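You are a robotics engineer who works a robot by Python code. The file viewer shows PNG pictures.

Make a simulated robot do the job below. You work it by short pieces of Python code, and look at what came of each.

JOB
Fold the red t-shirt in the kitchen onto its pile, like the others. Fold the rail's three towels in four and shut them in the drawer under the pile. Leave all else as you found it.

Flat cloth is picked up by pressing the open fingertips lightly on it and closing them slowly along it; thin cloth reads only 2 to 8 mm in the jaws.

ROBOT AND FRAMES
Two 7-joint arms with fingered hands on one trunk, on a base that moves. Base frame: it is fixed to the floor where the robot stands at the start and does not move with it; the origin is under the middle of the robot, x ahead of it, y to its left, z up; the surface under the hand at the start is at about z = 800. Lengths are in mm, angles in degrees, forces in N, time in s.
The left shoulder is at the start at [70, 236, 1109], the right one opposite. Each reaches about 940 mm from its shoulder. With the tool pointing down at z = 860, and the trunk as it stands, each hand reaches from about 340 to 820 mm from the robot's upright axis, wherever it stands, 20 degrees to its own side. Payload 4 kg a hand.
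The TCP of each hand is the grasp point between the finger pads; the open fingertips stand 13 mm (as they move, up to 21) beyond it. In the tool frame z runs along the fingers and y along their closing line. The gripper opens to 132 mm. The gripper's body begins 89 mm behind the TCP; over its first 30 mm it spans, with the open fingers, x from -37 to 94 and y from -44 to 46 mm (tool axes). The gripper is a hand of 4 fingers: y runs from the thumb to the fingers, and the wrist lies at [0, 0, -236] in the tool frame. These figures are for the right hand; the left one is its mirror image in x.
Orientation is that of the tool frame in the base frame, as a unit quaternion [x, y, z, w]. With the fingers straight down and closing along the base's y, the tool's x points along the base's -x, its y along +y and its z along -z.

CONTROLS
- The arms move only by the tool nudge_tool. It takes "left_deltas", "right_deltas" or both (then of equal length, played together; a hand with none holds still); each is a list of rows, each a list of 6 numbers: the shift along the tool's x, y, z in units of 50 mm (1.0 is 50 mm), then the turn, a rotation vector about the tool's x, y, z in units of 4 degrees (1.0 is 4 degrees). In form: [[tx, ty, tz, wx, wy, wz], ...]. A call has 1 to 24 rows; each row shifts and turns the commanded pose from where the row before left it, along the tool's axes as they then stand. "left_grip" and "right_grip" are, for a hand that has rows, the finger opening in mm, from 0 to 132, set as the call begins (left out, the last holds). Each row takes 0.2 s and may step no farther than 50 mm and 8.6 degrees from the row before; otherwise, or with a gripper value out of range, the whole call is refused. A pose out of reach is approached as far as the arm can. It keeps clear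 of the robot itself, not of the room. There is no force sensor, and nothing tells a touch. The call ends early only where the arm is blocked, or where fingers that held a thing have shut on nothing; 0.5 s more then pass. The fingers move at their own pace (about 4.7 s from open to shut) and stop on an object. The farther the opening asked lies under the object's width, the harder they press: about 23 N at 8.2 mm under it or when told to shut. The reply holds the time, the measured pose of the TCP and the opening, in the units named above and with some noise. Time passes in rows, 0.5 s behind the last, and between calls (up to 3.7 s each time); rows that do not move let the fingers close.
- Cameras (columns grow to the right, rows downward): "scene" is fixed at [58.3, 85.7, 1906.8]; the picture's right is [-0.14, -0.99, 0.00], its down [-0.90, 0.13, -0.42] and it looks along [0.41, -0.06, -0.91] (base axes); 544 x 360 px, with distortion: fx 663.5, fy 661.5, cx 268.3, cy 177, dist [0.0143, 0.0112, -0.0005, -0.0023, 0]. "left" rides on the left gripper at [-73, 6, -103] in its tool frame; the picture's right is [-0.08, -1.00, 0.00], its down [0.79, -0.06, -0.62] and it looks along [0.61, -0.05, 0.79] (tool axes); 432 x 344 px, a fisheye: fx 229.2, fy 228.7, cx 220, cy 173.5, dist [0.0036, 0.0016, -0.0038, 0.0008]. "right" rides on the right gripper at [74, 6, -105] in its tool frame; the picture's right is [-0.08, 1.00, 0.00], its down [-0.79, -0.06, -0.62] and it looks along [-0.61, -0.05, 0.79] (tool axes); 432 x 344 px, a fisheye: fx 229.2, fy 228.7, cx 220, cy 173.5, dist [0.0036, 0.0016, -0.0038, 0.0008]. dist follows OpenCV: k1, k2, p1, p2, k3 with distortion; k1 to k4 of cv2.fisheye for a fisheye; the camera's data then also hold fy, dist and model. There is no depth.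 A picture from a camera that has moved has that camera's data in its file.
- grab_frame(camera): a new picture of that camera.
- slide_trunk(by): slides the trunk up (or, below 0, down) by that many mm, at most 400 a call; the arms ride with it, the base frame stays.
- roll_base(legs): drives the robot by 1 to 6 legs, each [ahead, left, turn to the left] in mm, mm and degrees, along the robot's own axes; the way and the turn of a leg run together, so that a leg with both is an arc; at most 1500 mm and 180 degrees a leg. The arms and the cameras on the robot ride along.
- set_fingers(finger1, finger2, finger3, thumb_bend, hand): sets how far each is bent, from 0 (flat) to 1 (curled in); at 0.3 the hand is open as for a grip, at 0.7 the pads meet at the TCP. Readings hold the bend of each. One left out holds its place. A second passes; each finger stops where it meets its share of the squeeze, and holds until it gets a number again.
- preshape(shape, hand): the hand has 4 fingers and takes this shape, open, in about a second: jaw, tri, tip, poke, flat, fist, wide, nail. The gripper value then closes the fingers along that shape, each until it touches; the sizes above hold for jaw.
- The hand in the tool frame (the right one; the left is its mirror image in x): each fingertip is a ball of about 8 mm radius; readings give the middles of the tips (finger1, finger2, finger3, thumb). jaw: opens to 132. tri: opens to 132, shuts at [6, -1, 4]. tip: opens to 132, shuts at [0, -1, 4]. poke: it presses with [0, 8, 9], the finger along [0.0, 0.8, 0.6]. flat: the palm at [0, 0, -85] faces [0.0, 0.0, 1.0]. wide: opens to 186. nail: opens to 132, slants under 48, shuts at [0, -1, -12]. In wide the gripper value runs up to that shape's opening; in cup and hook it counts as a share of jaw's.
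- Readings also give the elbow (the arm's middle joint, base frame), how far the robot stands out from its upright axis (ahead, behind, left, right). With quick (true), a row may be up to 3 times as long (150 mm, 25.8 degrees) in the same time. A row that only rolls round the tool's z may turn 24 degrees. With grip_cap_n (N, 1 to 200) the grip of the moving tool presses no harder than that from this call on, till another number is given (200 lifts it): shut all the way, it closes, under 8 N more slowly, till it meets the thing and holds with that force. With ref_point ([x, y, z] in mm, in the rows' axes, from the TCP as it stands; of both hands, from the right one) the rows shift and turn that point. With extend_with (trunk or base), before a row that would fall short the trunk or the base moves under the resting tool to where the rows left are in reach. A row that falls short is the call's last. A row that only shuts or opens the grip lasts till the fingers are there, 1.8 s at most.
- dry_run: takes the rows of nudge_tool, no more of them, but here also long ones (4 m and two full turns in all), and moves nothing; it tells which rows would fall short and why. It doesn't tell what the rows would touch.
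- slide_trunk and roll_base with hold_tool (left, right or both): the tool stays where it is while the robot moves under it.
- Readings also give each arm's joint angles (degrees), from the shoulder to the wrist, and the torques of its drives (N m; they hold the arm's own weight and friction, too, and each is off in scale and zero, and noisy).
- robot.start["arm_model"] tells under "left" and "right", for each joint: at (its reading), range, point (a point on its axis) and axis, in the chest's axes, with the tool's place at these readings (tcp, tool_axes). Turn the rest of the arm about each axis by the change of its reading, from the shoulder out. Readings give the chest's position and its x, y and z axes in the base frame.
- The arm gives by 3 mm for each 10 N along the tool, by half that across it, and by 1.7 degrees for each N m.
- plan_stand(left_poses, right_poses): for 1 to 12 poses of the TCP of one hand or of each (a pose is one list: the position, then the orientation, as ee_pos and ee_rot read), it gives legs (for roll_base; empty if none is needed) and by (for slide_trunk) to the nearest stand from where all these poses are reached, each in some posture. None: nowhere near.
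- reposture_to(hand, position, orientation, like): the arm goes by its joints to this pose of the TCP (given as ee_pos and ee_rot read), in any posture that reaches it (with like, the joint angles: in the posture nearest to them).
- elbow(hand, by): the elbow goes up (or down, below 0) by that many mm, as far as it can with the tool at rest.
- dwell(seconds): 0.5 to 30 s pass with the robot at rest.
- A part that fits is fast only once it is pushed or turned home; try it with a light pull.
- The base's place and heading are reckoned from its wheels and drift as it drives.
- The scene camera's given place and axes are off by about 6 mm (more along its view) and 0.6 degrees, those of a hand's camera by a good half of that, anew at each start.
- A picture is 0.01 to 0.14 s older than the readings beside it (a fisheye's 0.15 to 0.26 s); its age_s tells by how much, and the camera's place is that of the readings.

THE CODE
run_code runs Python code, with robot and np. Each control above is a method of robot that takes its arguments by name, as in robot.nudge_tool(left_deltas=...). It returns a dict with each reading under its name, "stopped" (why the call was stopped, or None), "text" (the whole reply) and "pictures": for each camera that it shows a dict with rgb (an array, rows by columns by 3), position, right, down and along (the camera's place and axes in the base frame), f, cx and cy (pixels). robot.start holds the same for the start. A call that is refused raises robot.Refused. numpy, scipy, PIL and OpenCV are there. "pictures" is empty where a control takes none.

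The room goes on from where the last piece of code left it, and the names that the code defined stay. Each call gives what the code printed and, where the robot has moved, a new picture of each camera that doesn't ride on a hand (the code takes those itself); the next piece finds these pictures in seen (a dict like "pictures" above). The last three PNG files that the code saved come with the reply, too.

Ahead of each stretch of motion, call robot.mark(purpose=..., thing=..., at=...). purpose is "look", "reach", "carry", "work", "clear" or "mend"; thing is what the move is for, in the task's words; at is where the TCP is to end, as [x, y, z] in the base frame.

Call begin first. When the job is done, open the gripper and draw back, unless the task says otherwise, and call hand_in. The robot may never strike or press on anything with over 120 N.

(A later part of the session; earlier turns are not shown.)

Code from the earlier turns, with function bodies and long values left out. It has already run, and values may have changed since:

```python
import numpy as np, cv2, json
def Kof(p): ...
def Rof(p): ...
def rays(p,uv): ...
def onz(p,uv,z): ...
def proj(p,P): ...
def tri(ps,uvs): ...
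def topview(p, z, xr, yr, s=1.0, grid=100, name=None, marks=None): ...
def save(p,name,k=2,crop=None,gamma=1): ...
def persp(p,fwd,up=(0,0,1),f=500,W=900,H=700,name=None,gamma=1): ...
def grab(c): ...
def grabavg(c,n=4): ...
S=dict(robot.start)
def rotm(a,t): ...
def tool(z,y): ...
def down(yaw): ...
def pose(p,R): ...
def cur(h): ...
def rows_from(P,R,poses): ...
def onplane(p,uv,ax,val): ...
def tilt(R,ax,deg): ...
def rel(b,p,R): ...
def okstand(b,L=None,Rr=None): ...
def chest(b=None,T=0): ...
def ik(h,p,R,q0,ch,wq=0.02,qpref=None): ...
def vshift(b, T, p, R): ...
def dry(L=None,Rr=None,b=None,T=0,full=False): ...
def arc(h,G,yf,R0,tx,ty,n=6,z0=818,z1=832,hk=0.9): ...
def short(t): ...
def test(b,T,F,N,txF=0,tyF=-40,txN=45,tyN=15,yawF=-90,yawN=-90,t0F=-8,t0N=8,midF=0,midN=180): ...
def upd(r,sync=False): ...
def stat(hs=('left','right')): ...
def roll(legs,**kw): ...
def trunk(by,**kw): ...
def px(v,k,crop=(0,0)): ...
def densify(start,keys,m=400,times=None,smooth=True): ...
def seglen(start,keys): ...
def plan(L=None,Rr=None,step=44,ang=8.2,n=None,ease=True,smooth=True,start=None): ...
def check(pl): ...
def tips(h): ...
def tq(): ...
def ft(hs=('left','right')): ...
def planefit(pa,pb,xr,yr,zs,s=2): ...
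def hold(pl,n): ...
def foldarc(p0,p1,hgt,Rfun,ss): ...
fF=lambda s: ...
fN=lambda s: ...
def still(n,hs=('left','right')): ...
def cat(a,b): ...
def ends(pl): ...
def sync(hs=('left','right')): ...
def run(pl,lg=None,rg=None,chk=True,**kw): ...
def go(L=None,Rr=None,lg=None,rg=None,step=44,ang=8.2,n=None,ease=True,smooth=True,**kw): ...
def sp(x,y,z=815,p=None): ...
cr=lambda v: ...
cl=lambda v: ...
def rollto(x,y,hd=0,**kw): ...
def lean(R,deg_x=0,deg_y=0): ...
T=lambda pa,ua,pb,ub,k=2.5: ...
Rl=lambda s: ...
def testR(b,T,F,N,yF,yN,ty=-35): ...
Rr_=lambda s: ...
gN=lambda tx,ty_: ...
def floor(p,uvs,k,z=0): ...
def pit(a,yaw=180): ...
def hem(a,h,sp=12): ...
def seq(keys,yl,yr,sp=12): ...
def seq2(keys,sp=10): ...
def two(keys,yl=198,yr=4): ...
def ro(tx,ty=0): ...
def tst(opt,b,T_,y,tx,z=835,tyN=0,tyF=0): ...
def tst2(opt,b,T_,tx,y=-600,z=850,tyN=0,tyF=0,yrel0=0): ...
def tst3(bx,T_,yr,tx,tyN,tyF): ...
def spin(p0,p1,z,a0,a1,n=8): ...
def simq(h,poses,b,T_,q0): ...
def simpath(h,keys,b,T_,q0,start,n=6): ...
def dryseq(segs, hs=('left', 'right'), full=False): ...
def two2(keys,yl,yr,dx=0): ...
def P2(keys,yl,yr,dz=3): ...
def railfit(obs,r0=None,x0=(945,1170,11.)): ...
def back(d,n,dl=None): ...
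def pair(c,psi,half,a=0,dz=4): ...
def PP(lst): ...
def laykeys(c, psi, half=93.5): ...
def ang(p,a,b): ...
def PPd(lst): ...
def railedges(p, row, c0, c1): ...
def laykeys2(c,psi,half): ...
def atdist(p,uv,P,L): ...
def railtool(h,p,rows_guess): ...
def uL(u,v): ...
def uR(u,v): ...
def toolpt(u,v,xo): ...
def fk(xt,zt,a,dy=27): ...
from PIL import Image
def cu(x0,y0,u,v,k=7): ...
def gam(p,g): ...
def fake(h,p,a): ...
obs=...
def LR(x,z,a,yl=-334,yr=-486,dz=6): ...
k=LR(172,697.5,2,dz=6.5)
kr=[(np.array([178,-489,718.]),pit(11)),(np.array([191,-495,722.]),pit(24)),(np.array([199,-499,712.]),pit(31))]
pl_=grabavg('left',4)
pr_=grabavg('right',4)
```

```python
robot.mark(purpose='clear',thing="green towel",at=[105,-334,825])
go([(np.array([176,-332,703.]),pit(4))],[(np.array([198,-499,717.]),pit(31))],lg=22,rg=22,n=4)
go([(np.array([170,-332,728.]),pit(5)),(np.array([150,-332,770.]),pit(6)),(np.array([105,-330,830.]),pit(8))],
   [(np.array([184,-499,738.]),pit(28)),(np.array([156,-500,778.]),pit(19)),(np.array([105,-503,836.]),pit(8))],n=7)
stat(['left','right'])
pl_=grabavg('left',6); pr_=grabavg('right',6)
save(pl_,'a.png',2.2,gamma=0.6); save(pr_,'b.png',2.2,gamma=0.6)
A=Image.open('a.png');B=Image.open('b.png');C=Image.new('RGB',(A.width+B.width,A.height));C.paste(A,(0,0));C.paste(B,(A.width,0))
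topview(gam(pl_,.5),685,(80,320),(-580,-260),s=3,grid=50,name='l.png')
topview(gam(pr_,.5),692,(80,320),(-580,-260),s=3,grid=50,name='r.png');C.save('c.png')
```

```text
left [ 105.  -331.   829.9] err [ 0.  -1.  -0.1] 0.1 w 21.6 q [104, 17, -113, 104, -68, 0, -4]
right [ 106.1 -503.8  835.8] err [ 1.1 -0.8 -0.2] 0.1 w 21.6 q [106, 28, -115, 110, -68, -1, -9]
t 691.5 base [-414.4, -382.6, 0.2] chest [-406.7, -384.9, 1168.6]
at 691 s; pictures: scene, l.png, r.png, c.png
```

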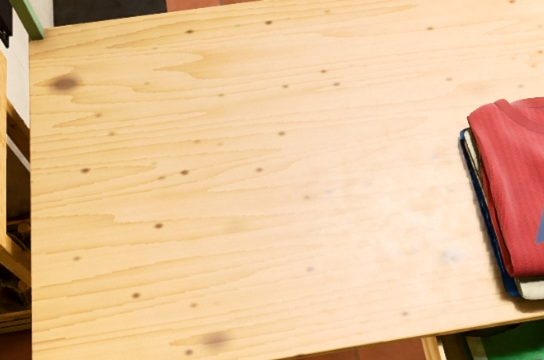

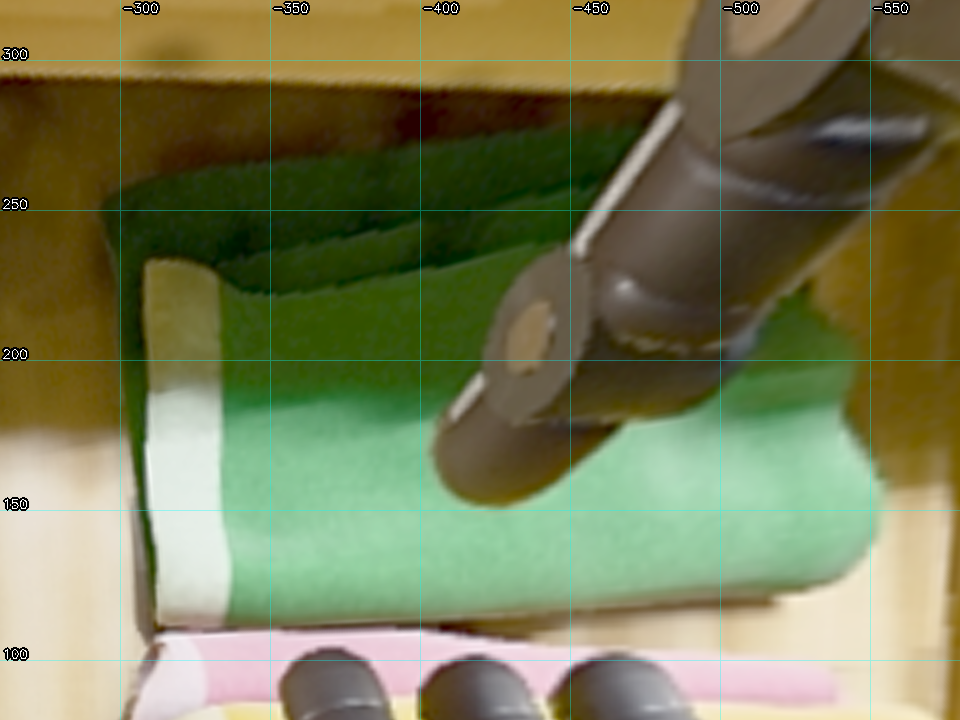

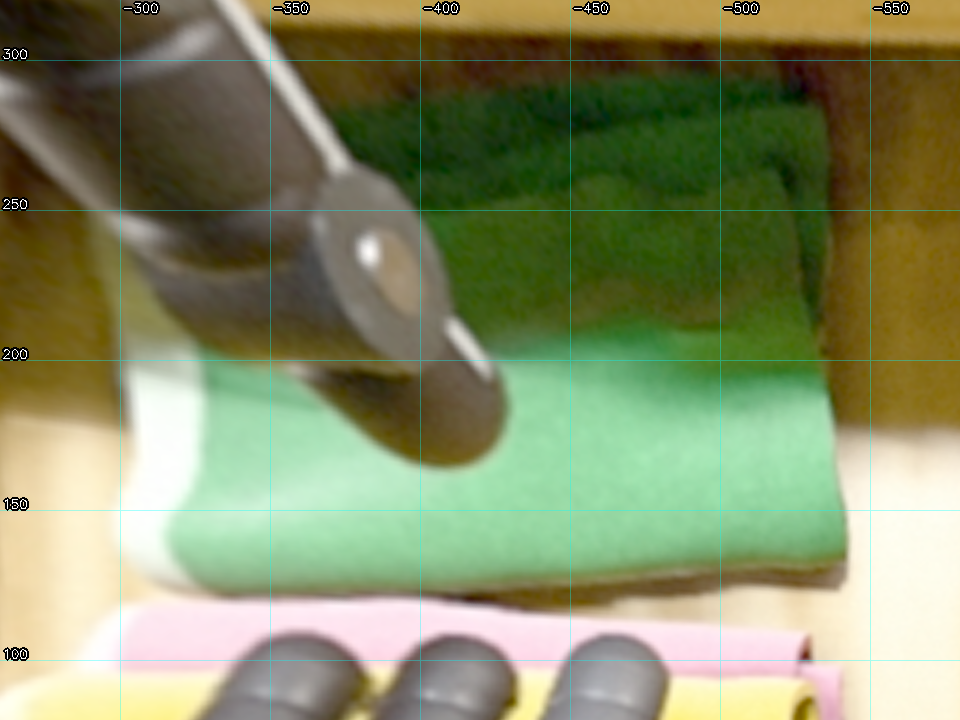

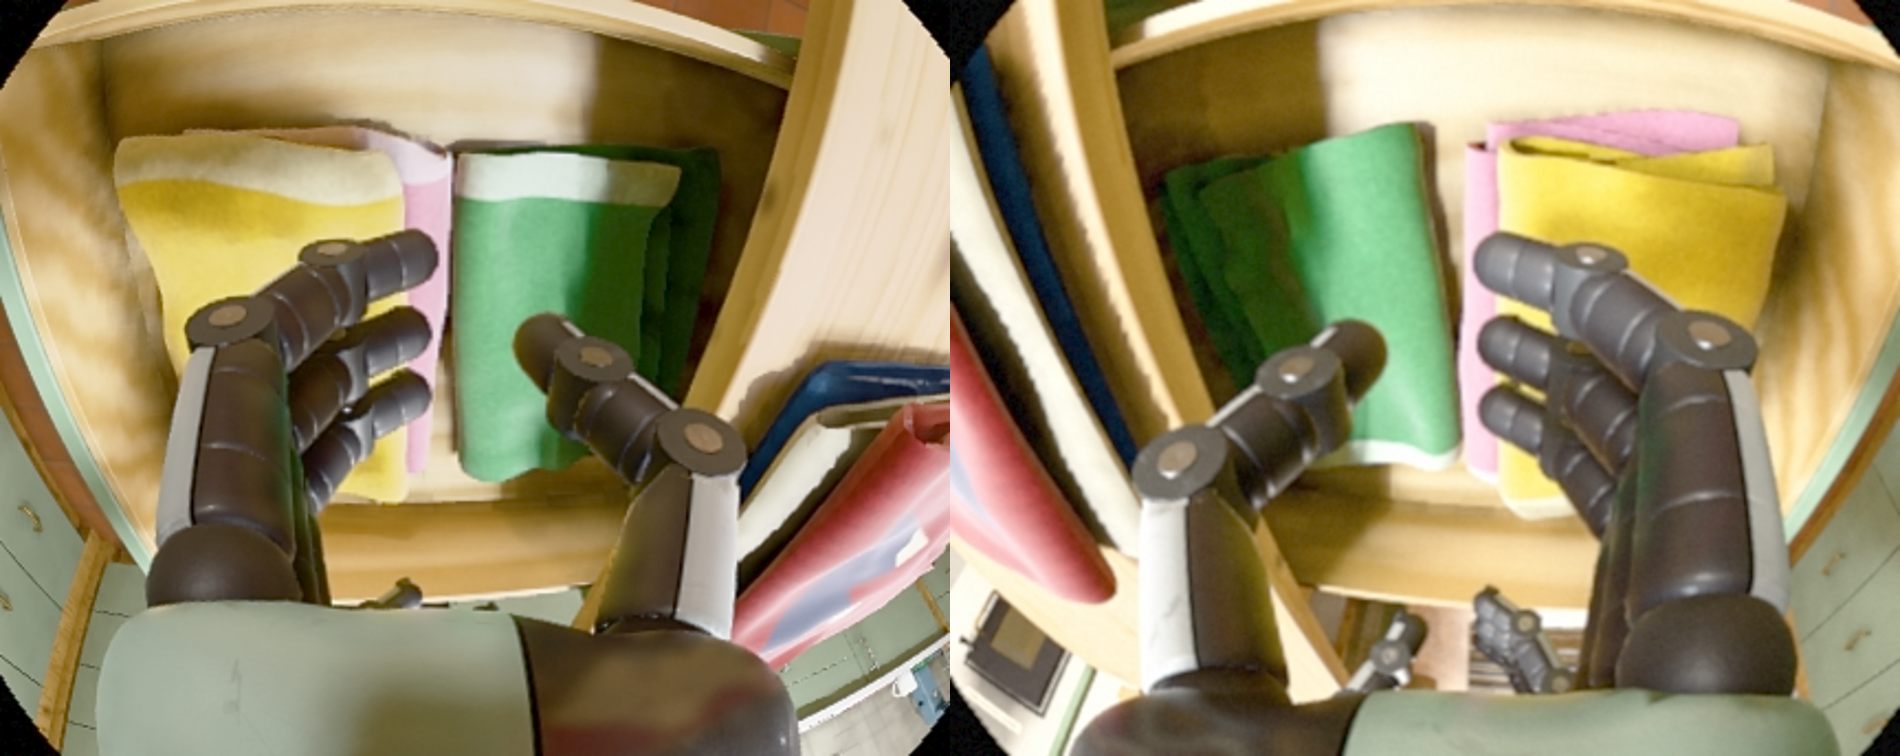

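```python
print({k:v for k,v in S.items() if k not in ('pictures','text')} if isinstance(S,dict) else type(S))
fl=obs['left'][3][0]
print('cabinet foot',[np.round(np.ravel(onz(fl,px(u,2.5),0))) for u in [(32,350),(90,480),(145,575),(165,600)]])
fr=obs['right'][3][0]
print('cabinet foot r',[np.round(np.ravel(onz(fr,px(u,2.5),0))) for u in [(1078,345),(1010,480),(960,560)]])
save(pl_,'l.png',2.5,gamma=.8); save(pr_,'r.png',2.5,gamma=.8)
```

```text
{'stopped': None, 't': 691.5, 'left_ee_pos': [105.0, -331.0, 829.9], 'left_ee_rot': [0.706, -0.705, 0.05, -0.049], 'left_width': 21.6, 'left_shape': 'jaw', 'left_bend': [0.64, 0.63, 0.63, 0.64], 'left_fingertips': [[-22.8, 18.7, 5.9], [-0.3, 19.2, 5.1], [23.3, 18.9, 4.5], [-0.1, -20.0, 4.1]], 'left_joint angles': [103.9, 17.1, -112.7, 104.1, -68.2, 0.3, -4.2], 'left_joint torques': [17.97, -1.92, 7.52, -1.81, -0.47, -0.3, 0.4], 'left_elbow': [-9.2, -73.0, 1238.9], 'right_ee_pos': [106.1, -503.8, 835.8], 'right_ee_rot': [-0.705, 0.706, -0.05, 0.05], 'right_width': 21.6, 'right_shape': 'jaw', 'right_bend': [0.63, 0.63, 0.63, 0.64], 'right_fingertips': [[23.1, 19.9, 4.6], [-0.2, 18.9, 4.7], [-23.4, 18.5, 4.8], [0.2, -20.6, 4.5]], 'right_joint angles': [106.1, 27.7, -115.0, 109.9, -67.6, -0.6, -9.1], 'right_joint torques': [16.7, 0.52, 9.95, -1.72, 0.0, 0.22, -0.49], 'right_elbow': [-28.1, -755.1, 1245.1], 'trunk travel left (down, up)': [-649.0, 291.0], 'robot x, y, heading': [-414.4, -382.6, 0.2], 'stands out': [580.0, 290.0, 380.0, 450.0], 'chest position': [-406.7, -384.9, 1168.6], 'chest axes': [[1.0, 0.0039, -0.004], [-0.0039, 1.0, 0.0004], [0.004, -0.0004, 1.0]], 'arm_model': {'left': {'at': [136.5, 35.47, -130.33, 98.44, -74.87, 34.79, -125.82], 'range': [[-66.0, 170.0], [-23.0, 147.0], [-147.0, 147.0], [2.0, 144.0], [-84.0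, 84.0], [-115.0, 115.0], [-172.0, 172.0]], 'point': [[66.2, 162.1, 0.5], [66.2, 235.3, 0.6], [124.4, 295.8, 62.3], [284.5, 417.3, 202.7], [497.0, 236.5, 162.3], [533.6, 262.2, 97.7], [533.7, 261.8, 42.7]], 'axis': [[0.0, -1.0, -0.0002], [-0.7278, -0.0001, 0.6858], [-0.5586, -0.5801, -0.5928], [0.2973, 0.5272, -0.796], [-0.6662, -0.4827, -0.5685], [-0.5826, 0.8127, -0.0072], [-0.0021, 0.0074, 1.0]], 'slides': [False, False, False, False, False, False, False], 'tcp': [534.1, 260.4, -138.6], 'tool_axes': [[-1.0, 0.0032, -0.0022], [0.0033, 1.0, -0.0074], [0.0021, -0.0074, -1.0]]}, 'right': {'at': [146.57, 31.09, -129.29, 104.07, -75.04, 43.02, 62.28], 'range': [[-66.0, 170.0], [-23.0, 147.0], [-147.0, 147.0], [2.0, 144.0], [-84.0, 84.0], [-115.0, 115.0], [-172.0, 172.0]], 'point': [[66.2, -162.5, 0.5], [66.2, -235.7, 0.5], [115.1, -289.5, 75.1], [252.7, -394.4, 248.9], [444.2, -189.7, 218.4], [492.1, -215.3, 161.7], [492.7, -215.6, 106.7]], 'axis': [[0.0, -1.0, -0.0002], [0.8365, 0.0001, -0.548], [0.4692, -0.5166, 0.7162], [-0.4682, 0.5422, 0.6978], [0.6372, -0.34, 0.6917], [0.4706, 0.8824, 0.0002], [0.0115, -0.0059, -0.9999]], 'slides': [False, False, False, False, False, False, False], 'tcp': [494.8, -216.7, -74.6], 'tool_axes': [[-0.9999, 0.0061, -0.0116], [0.0062, 1.0, -0.0059], [0.0115, -0.0059, -0.9999]]}}, "left joints allow a turn about the tool's z of": [180.0, -180.0], "right joints allow a turn about the tool's z of": [180.0, -170.0], 'right hand out of reach, approached as far as the arm can': 'row 1', 'left hand out of reach, approached as far as the arm can': 'row 1', 'moved under the tool (ahead, left, up)': [0.0, 0.0, 0.0], 'cut short': 'leg 1', 'stopped in leg 2': "the robot was blocked (the scanner: something stands in the base's way); the commanded pose is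 now the measured one", 'stopped in row 7 (right hand)': 'the held thing left the tool; the commanded pose is now the measured one'}
cabinet foot [array([-1106.,  -797.,     0.]), array([-1104., -1225.,     0.]), array([-1098., -1648.,     0.]), array([-1079., -1783.,     0.])]
cabinet foot r [array([-1143.,   -54.,     0.]), array([-1107.,   393.,     0.]), array([-1081.,   738.,     0.])]
at 691 s; pictures: l.png, r.png
```

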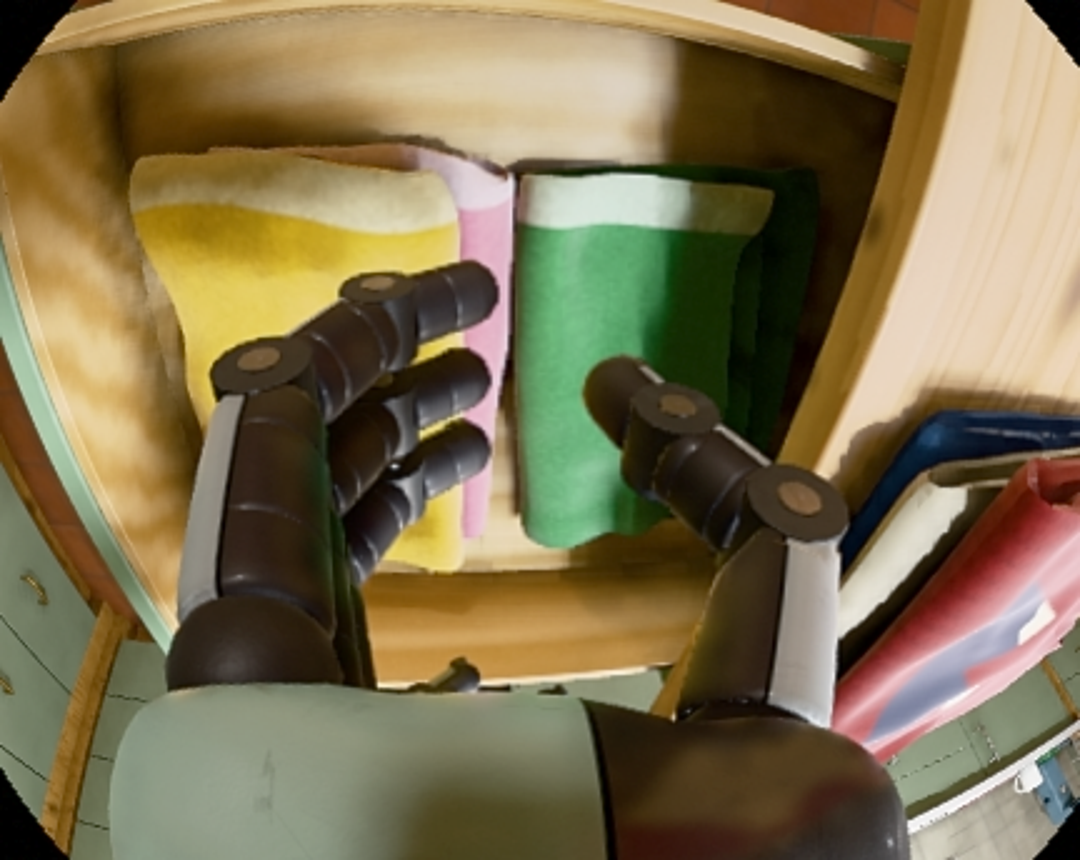

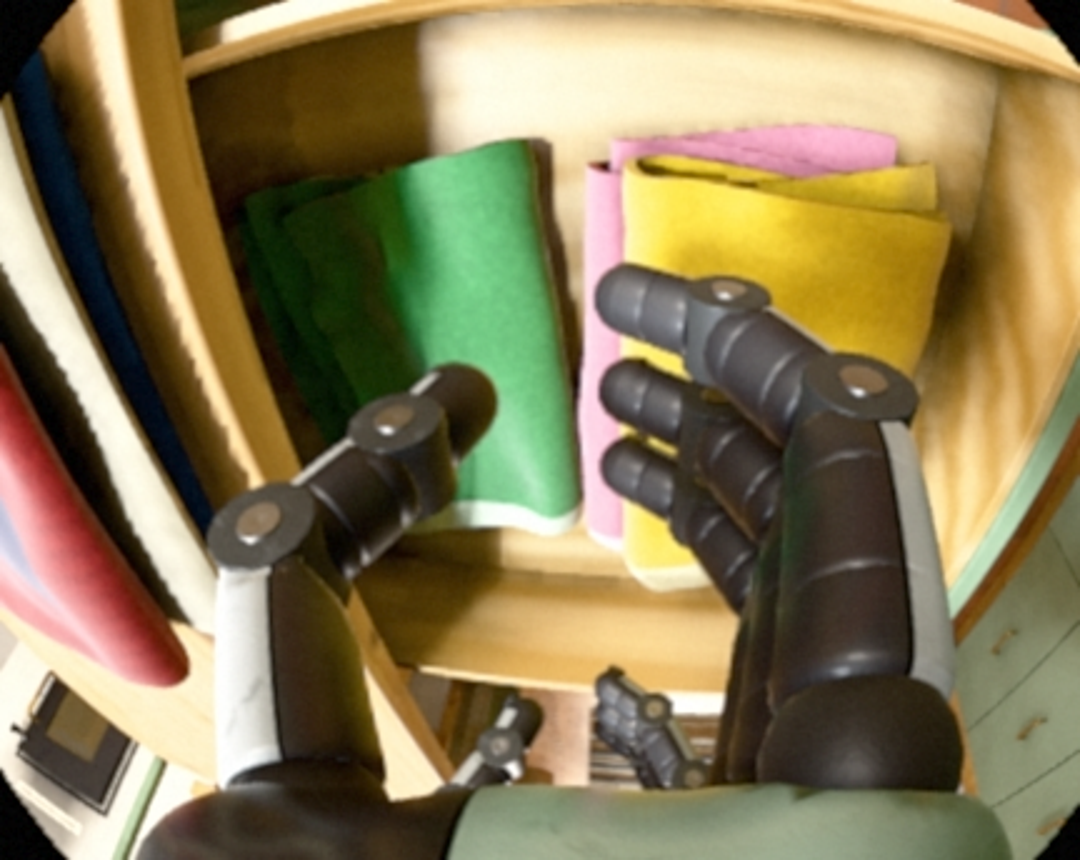

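```python
for bx in (-560,-590,-620):
    kr=[(np.array([-145,-512,825.]),pit(30)),(np.array([-165,-515,745.]),pit(52)),(np.array([-129,-515,742.]),pit(55)),(np.array([50,-515,742.]),pit(62)),(np.array([225,-515,742.]),pit(68))]
    try: print(bx,dry(None,kr,b=(bx,-383,0),T=0))
    except Exception as e: print(bx,'ERR',e)
```

```text
-560 ['right hand would fall short: row 1, 2, 3, 4 (row 1: joint 4, 5 at its end (1 is at the shoulder); short by 10.0 mm and 2.0 degrees; another posture of']
-590 ['right hand would fall short: row 2, 3, 4 (row 2: joint 3, 4, 5 at its end (1 is at the shoulder); short by 18.0 mm and 5.0 degrees; another posture of']
-620 ['right hand would fall short: row 2, 3 (row 2: joint 3, 5 at its end (1 is at the shoulder); short by 10.0 mm and 3.0 degrees; another posture of the a']
at 691 s; pictures: scene
```

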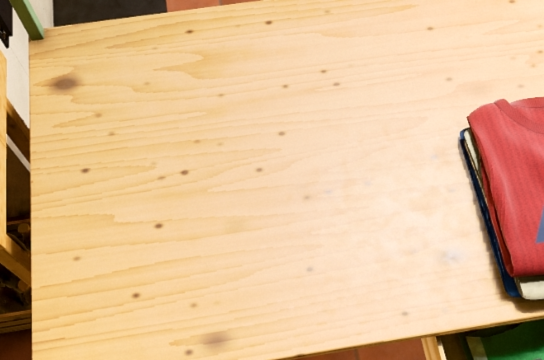

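```python
for bx in (-580,-620):
  for T_ in (0,90):
    for a0 in (35,45):
      kr=[(np.array([-145,-512,825.]),pit(a0-18)),(np.array([-165,-515,745.]),pit(a0-3)),(np.array([-129,-515,742.]),pit(a0)),(np.array([-50,-515,742.]),pit(a0+7)),(np.array([50,-515,742.]),pit(a0+15)),(np.array([225,-515,742.]),pit(66))]
      print(bx,T_,a0,[s[:110] for s in dry(None,kr,b=(bx,-383,0),T=T_)])
```

```text
-580 0 35 ['every row is in reach']
-580 0 45 ['every row is in reach']
-580 90 35 ['every row is in reach']
-580 90 45 ['every row is in reach']
-620 0 35 ['every row is in reach']
-620 0 45 ['every row is in reach']
-620 90 35 ['every row is in reach']
-620 90 45 ['every row is in reach']
at 691 s; pictures: scene
```

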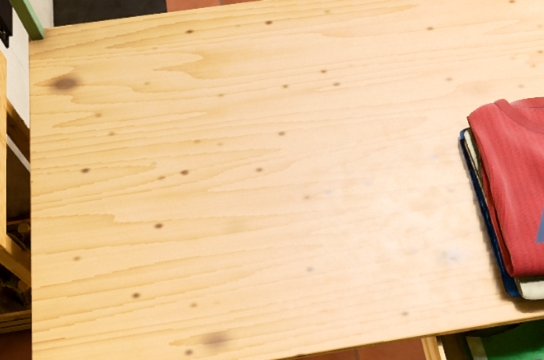

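```python
robot.mark(purpose='reach',thing="drawer's front",at=[-165,-515,745])
rollto(-590,-383,0)
stat(['left','right'])
pl_=grabavg('left',4); pr_=grabavg('right',4); save(pl_,'l.png',2.5,gamma=.8); save(pr_,'r.png',2.5,gamma=.8)
```

```text
left [ -65.9 -333.   829.4] err [0. 0. 0.] 0.0 w 21.6 q [104, 17, -113, 104, -68, 0, -4]
right [ -65.9 -506.5  835.5] err [0. 0. 0.] 0.0 w 21.6 q [106, 28, -115, 110, -68, -1, -9]
t 693.5 base [-583.2, -384.4, 0.0] chest [-578.5, -386.0, 1168.6]
at 694 s; pictures: scene, l.png, r.png
```

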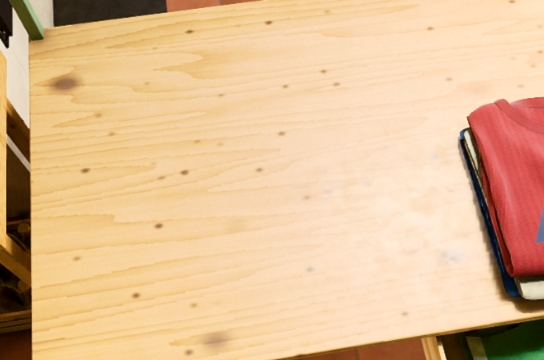

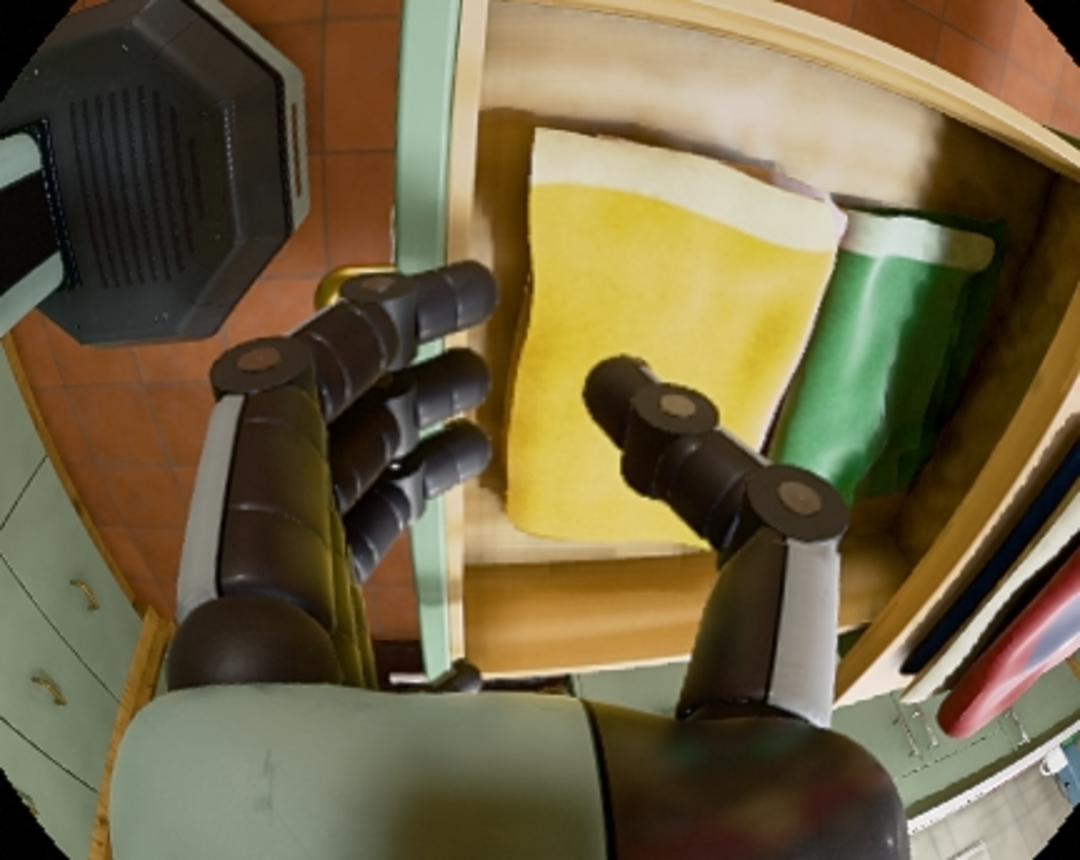

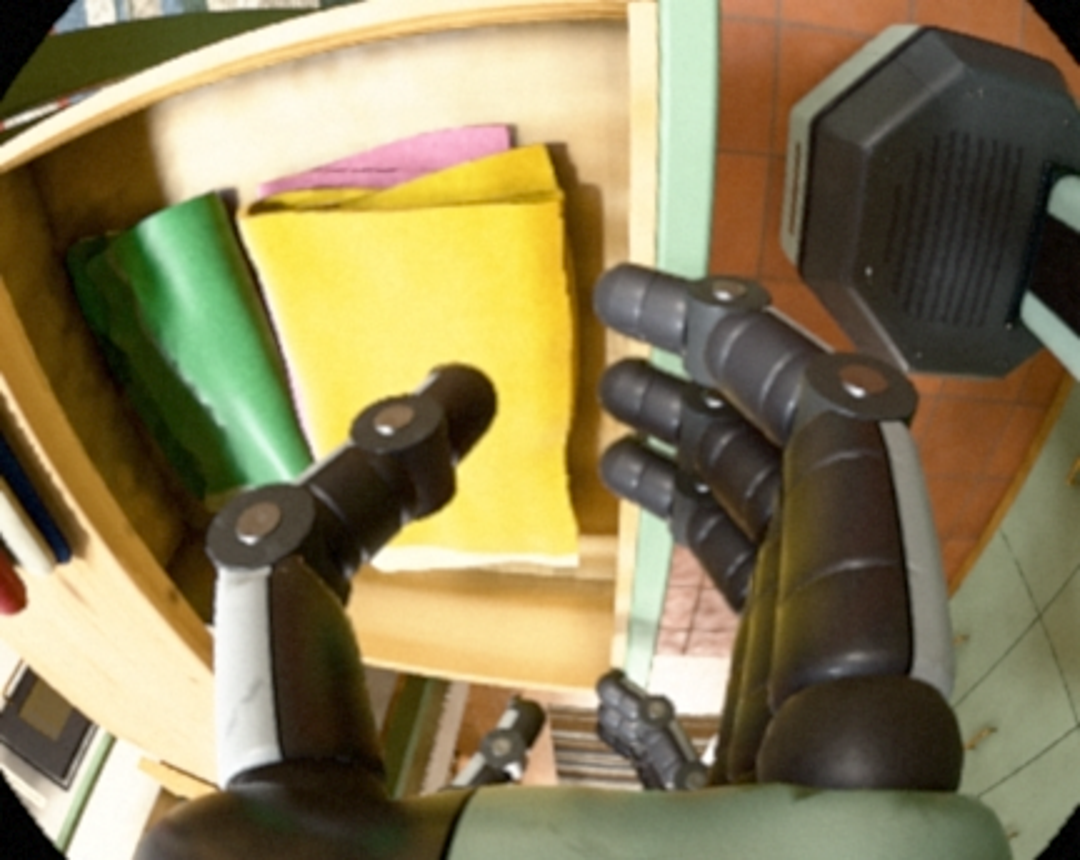

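```python
print([np.round(np.ravel(onz(pl_,px(u,2.5),762))) for u in [(401,30),(396,200),(412,520),(426,670)]])
print([np.round(np.ravel(onz(pr_,px(u,2.5),772))) for u in [(718,20),(712,200),(672,540),(652,660)]])
print('handle',np.round(np.ravel(onz(pl_,px((322,295),2.5),708))),np.round(np.ravel(onz(pl_,px((370,271),2.5),708))))
print('yellow corners',T(pl_,(535,130),pr_,(577,566)),T(pl_,(510,515),pr_,(562,200)),T(pl_,(836,250),pr_,(375,558)))
kr=[(np.array([-135,-514,830.]),pit(25)),(np.array([-163,-520,790.]),pit(36)),(np.array([-158,-522,748.]),pit(42)),(np.array([-135,-522,742.]),pit(45))]
go(None,kr,rg=4,step=26)
stat(['right'])
pr_=grab('right'); save(pr_,'r.png',2.5,gamma=.8)
```

```text
[array([-103., -254.,  762.]), array([-104., -305.,  762.]), array([-108., -440.,  762.]), array([-114., -575.,  762.])]
[array([-109., -590.,  772.]), array([-107., -537.,  772.]), array([-101., -392.,  772.]), array([ -98., -285.,  772.])]
handle [-144. -360.  708.] [-123. -350.  708.]
yellow corners (array([ -52.6, -291.3,  708.4]), [5.1, 5.1]) (array([ -54.4, -515.7,  690.2]), [2.8, 2.8]) (array([  70.9, -321.3,  737.1]), [3.0, 3.0])
right [-135.5 -522.2  741.9] err [-0.5 -0.2 -0.1] 0.3 w 5.2 q [96, -2, -146, 129, -80, -62, 57]
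t 696.5 base [-583.1, -384.4, 0.0] chest [-578.9, -385.3, 1166.0]
at 696 s; pictures: scene, r.png
```

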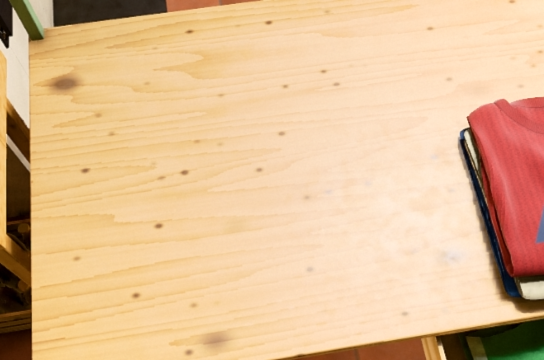

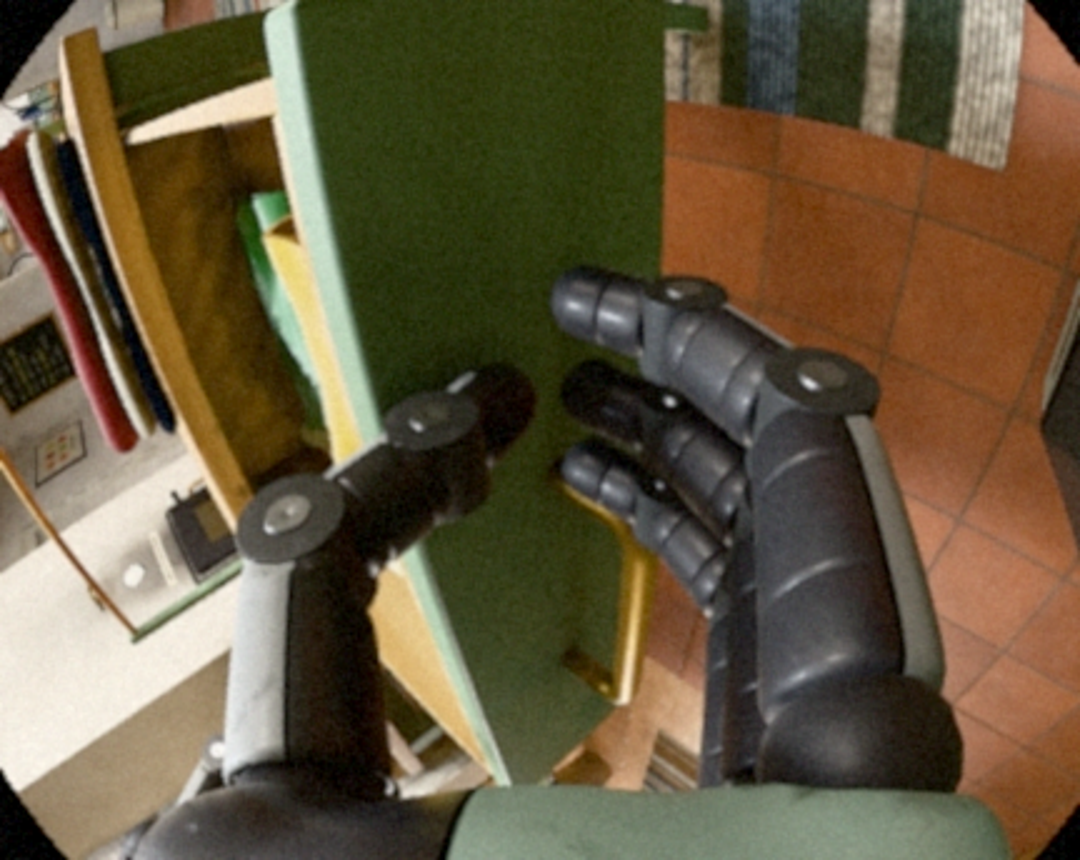

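```python
robot.mark(purpose='work',thing="drawer: push it shut",at=[227,-522,740])
kr=[(np.array([-50,-522,741.]),pit(52)),(np.array([50,-522,740.]),pit(60)),(np.array([195,-522,740.]),pit(67))]
go(None,kr,n=22)
stat(['right'])
pl_=grabavg('left',4); pr_=grabavg('right',4); save(pl_,'l.png',2.5,gamma=.8); save(pr_,'r.png',2.5,gamma=.8)
```

```text
right [ 191.9 -523.1  739.1] err [-3.1 -1.1 -0.9] 0.3 w 4.7 q [78, 21, -130, 75, 7, -52, -58]
t 701.3 base [-583.1, -384.4, 0.0] chest [-578.7, -386.0, 1168.5]
at 701 s; pictures: scene, l.png, r.png
```

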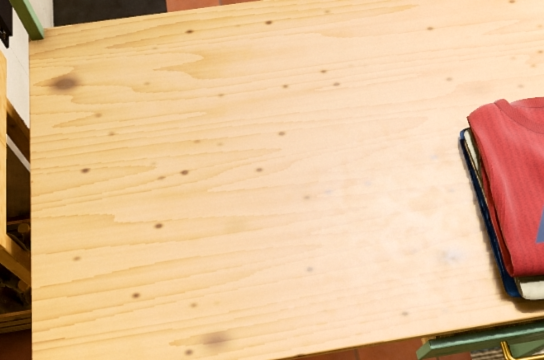

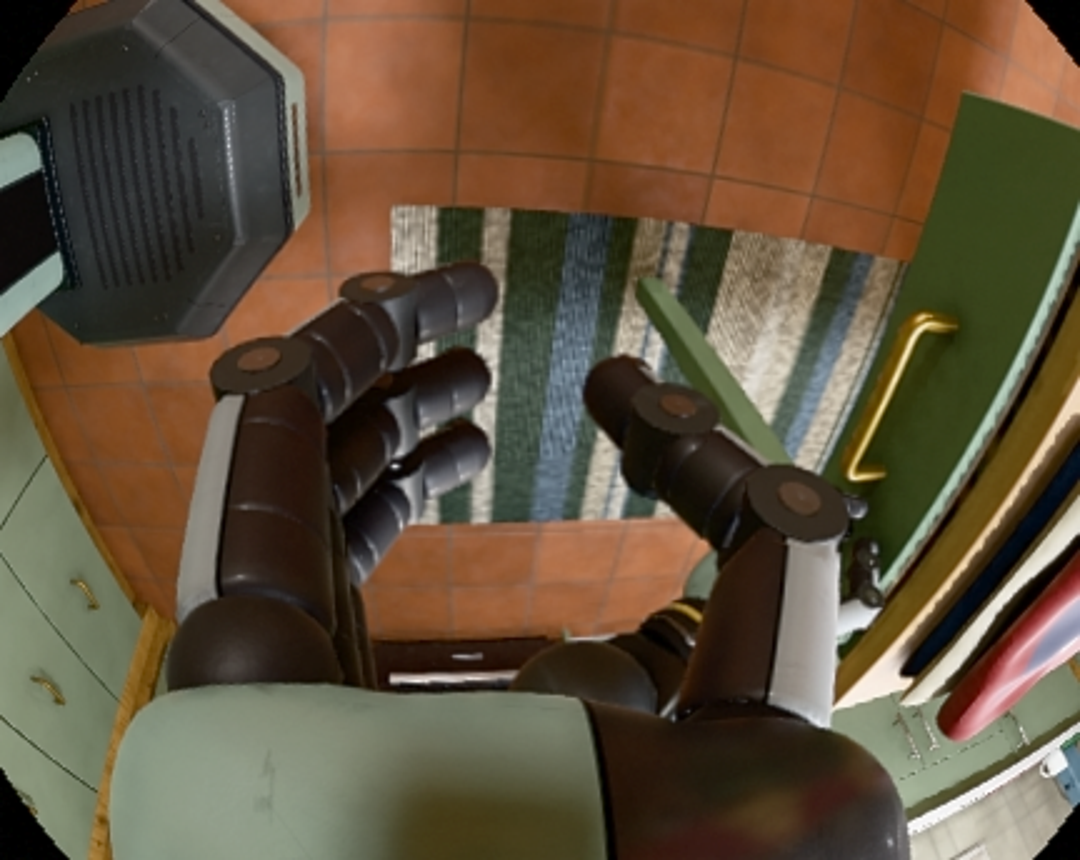

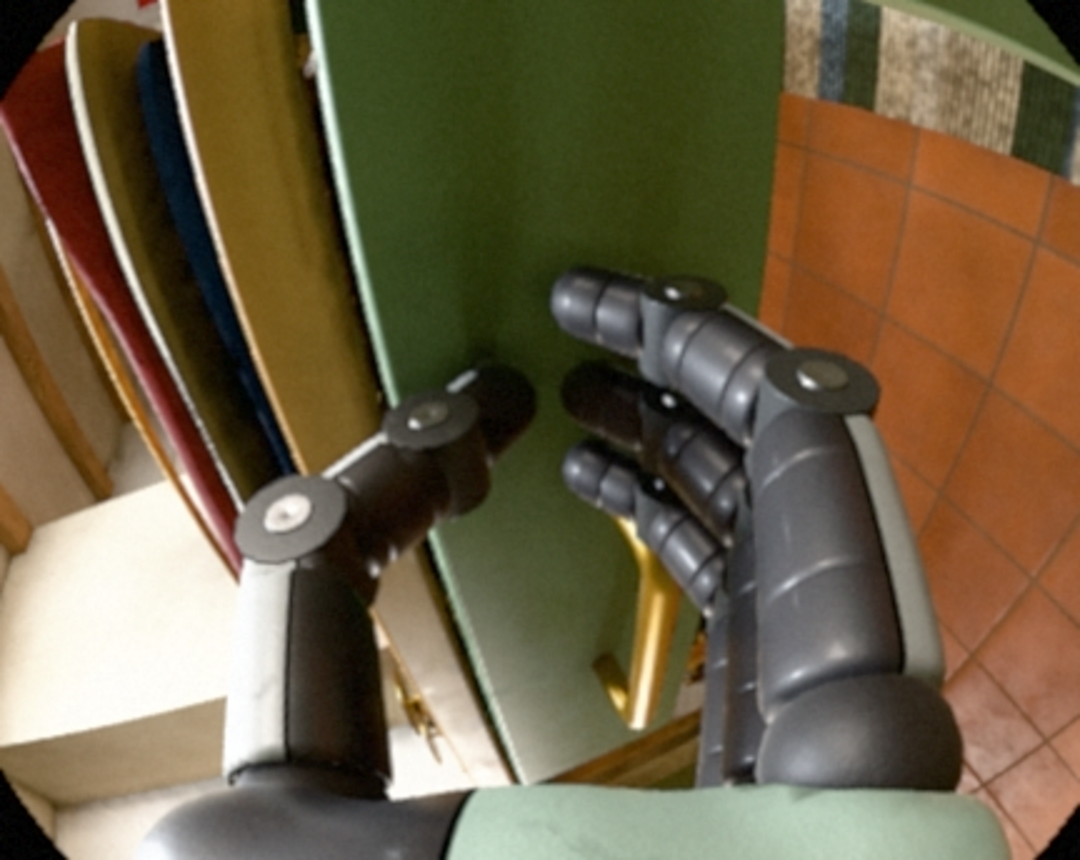

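```python
go(None,[(np.array([230,-522,740.]),pit(68))],n=6)
stat(['right'])
pl_=grabavg('left',4); pr_=grabavg('right',4); ps_=grab('scene')
save(pl_,'l.png',2.5,gamma=.8); save(pr_,'r.png',2.5,gamma=.8); save(ps_,'s.png',6,crop=(384,270,544,360))
```

```text
right [ 221.2 -522.9  741.9] err [-8.8 -0.9  1.9] 0.3 w 5.5 q [75, 20, -126, 67, 8, -47, -62]
t 702.9 base [-583.4, -384.4, 0.0] chest [-582.2, -385.7, 1168.5]
at 703 s; pictures: scene, l.png, r.png, s.png
```

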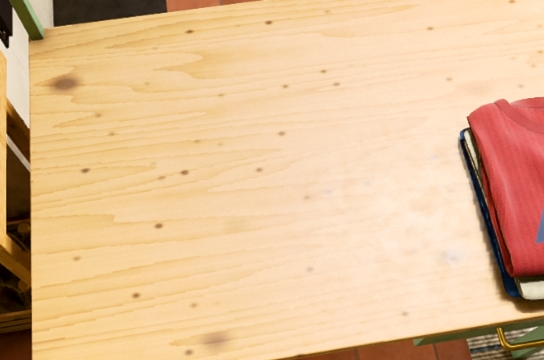

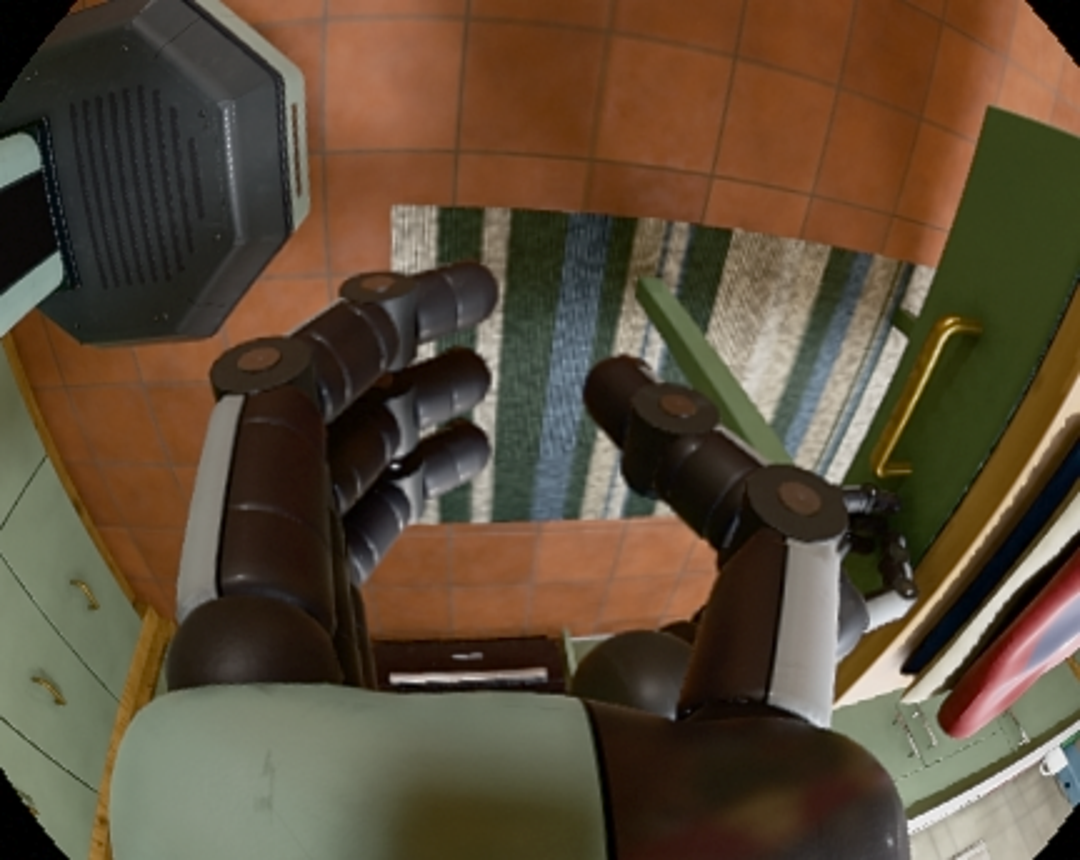

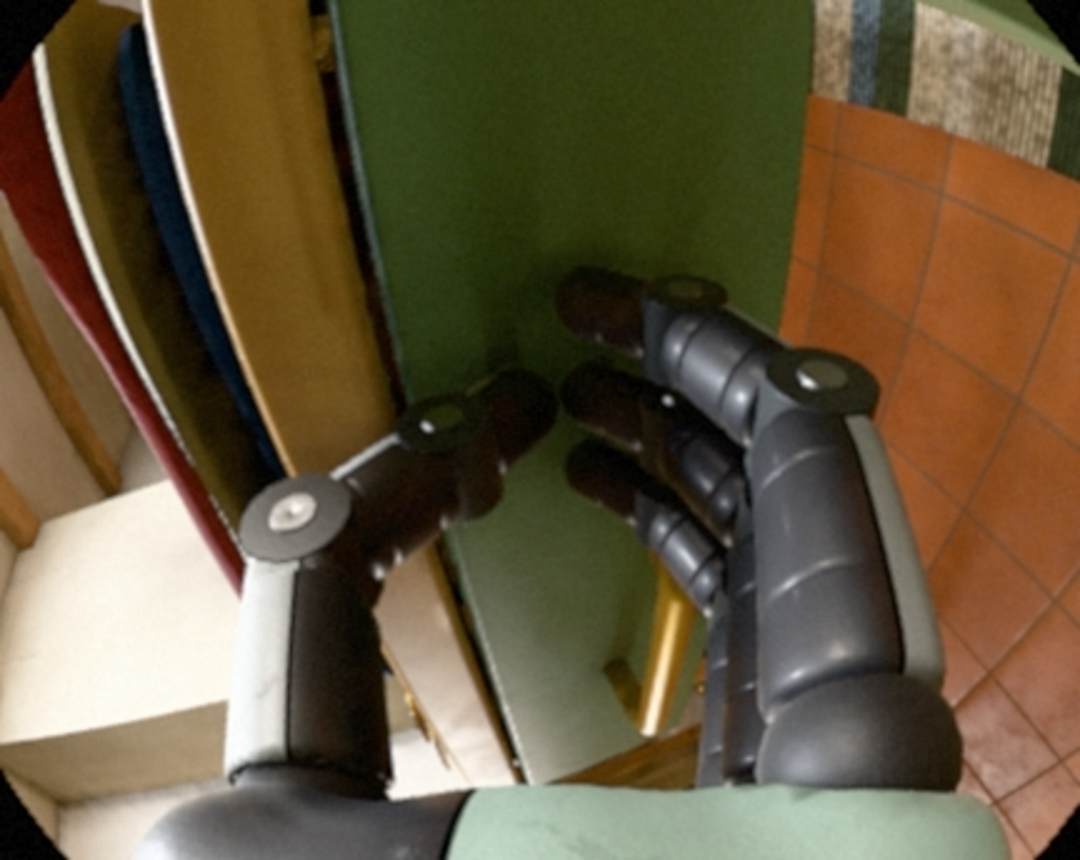

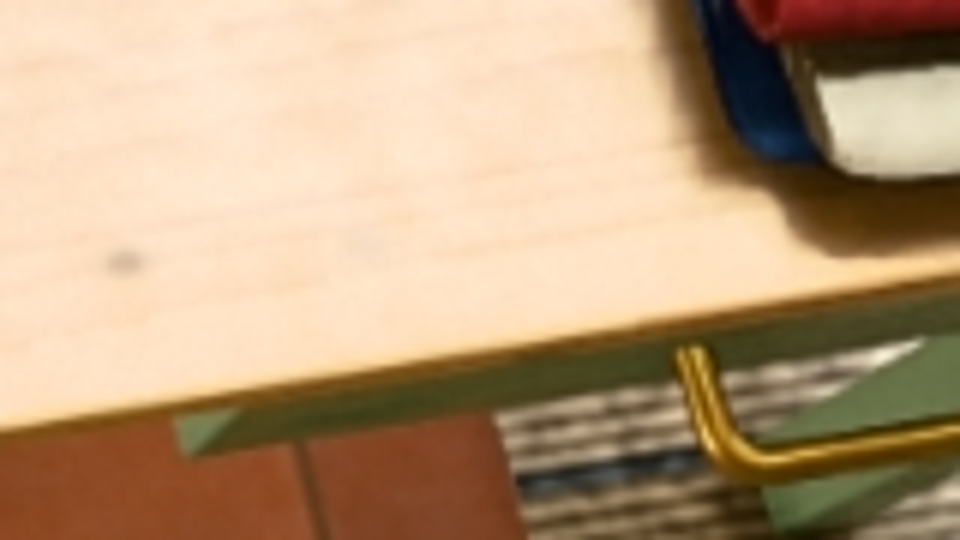

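```python
robot.mark(purpose='clear',thing="drawer",at=[20,-540,870])
kr=[(np.array([185,-523,748.]),pit(66)),(np.array([110,-530,795.]),pit(52)),(np.array([20,-545,870.]),pit(30))]
go(None,kr,rg=60,step=30)
stat(['left','right'])
ps_=grabavg('scene',4); s0=robot.start['pictures']['scene']
save(s0,'a.png',6,crop=(384,270,544,360)); save(ps_,'b.png',6,crop=(384,270,544,360))
A=Image.open('a.png');B=Image.open('b.png');C=Image.new('RGB',(A.width,A.height*2));C.paste(A,(0,0));C.paste(B,(0,A.height))
save(s0,'a.png',1.7); save(ps_,'b.png',1.7)
A=Image.open('a.png');B=Image.open('b.png');D=Image.new('RGB',(A.width*2,A.height));D.paste(A,(0,0));D.paste(B,(A.width,0))
pr_=grabavg('right',4); save(pr_,'r.png',2.5,gamma=.8); C.save('c.png'); D.save('d.png')
```

```text
left [ -66.  -333.   829.5] err [-0.1  0.   0.1] 0.0 w 21.6 q [104, 17, -113, 104, -68, 0, -4]
right [  20.7 -544.   870.1] err [0.7 1.  0.1] 0.2 w 59.5 q [92, 39, -95, 111, -76, -28, -21]
t 706.1 base [-583.1, -384.4, 0.0] chest [-578.4, -386.0, 1168.1]
at 706 s; pictures: scene, r.png, c.png, d.png
```

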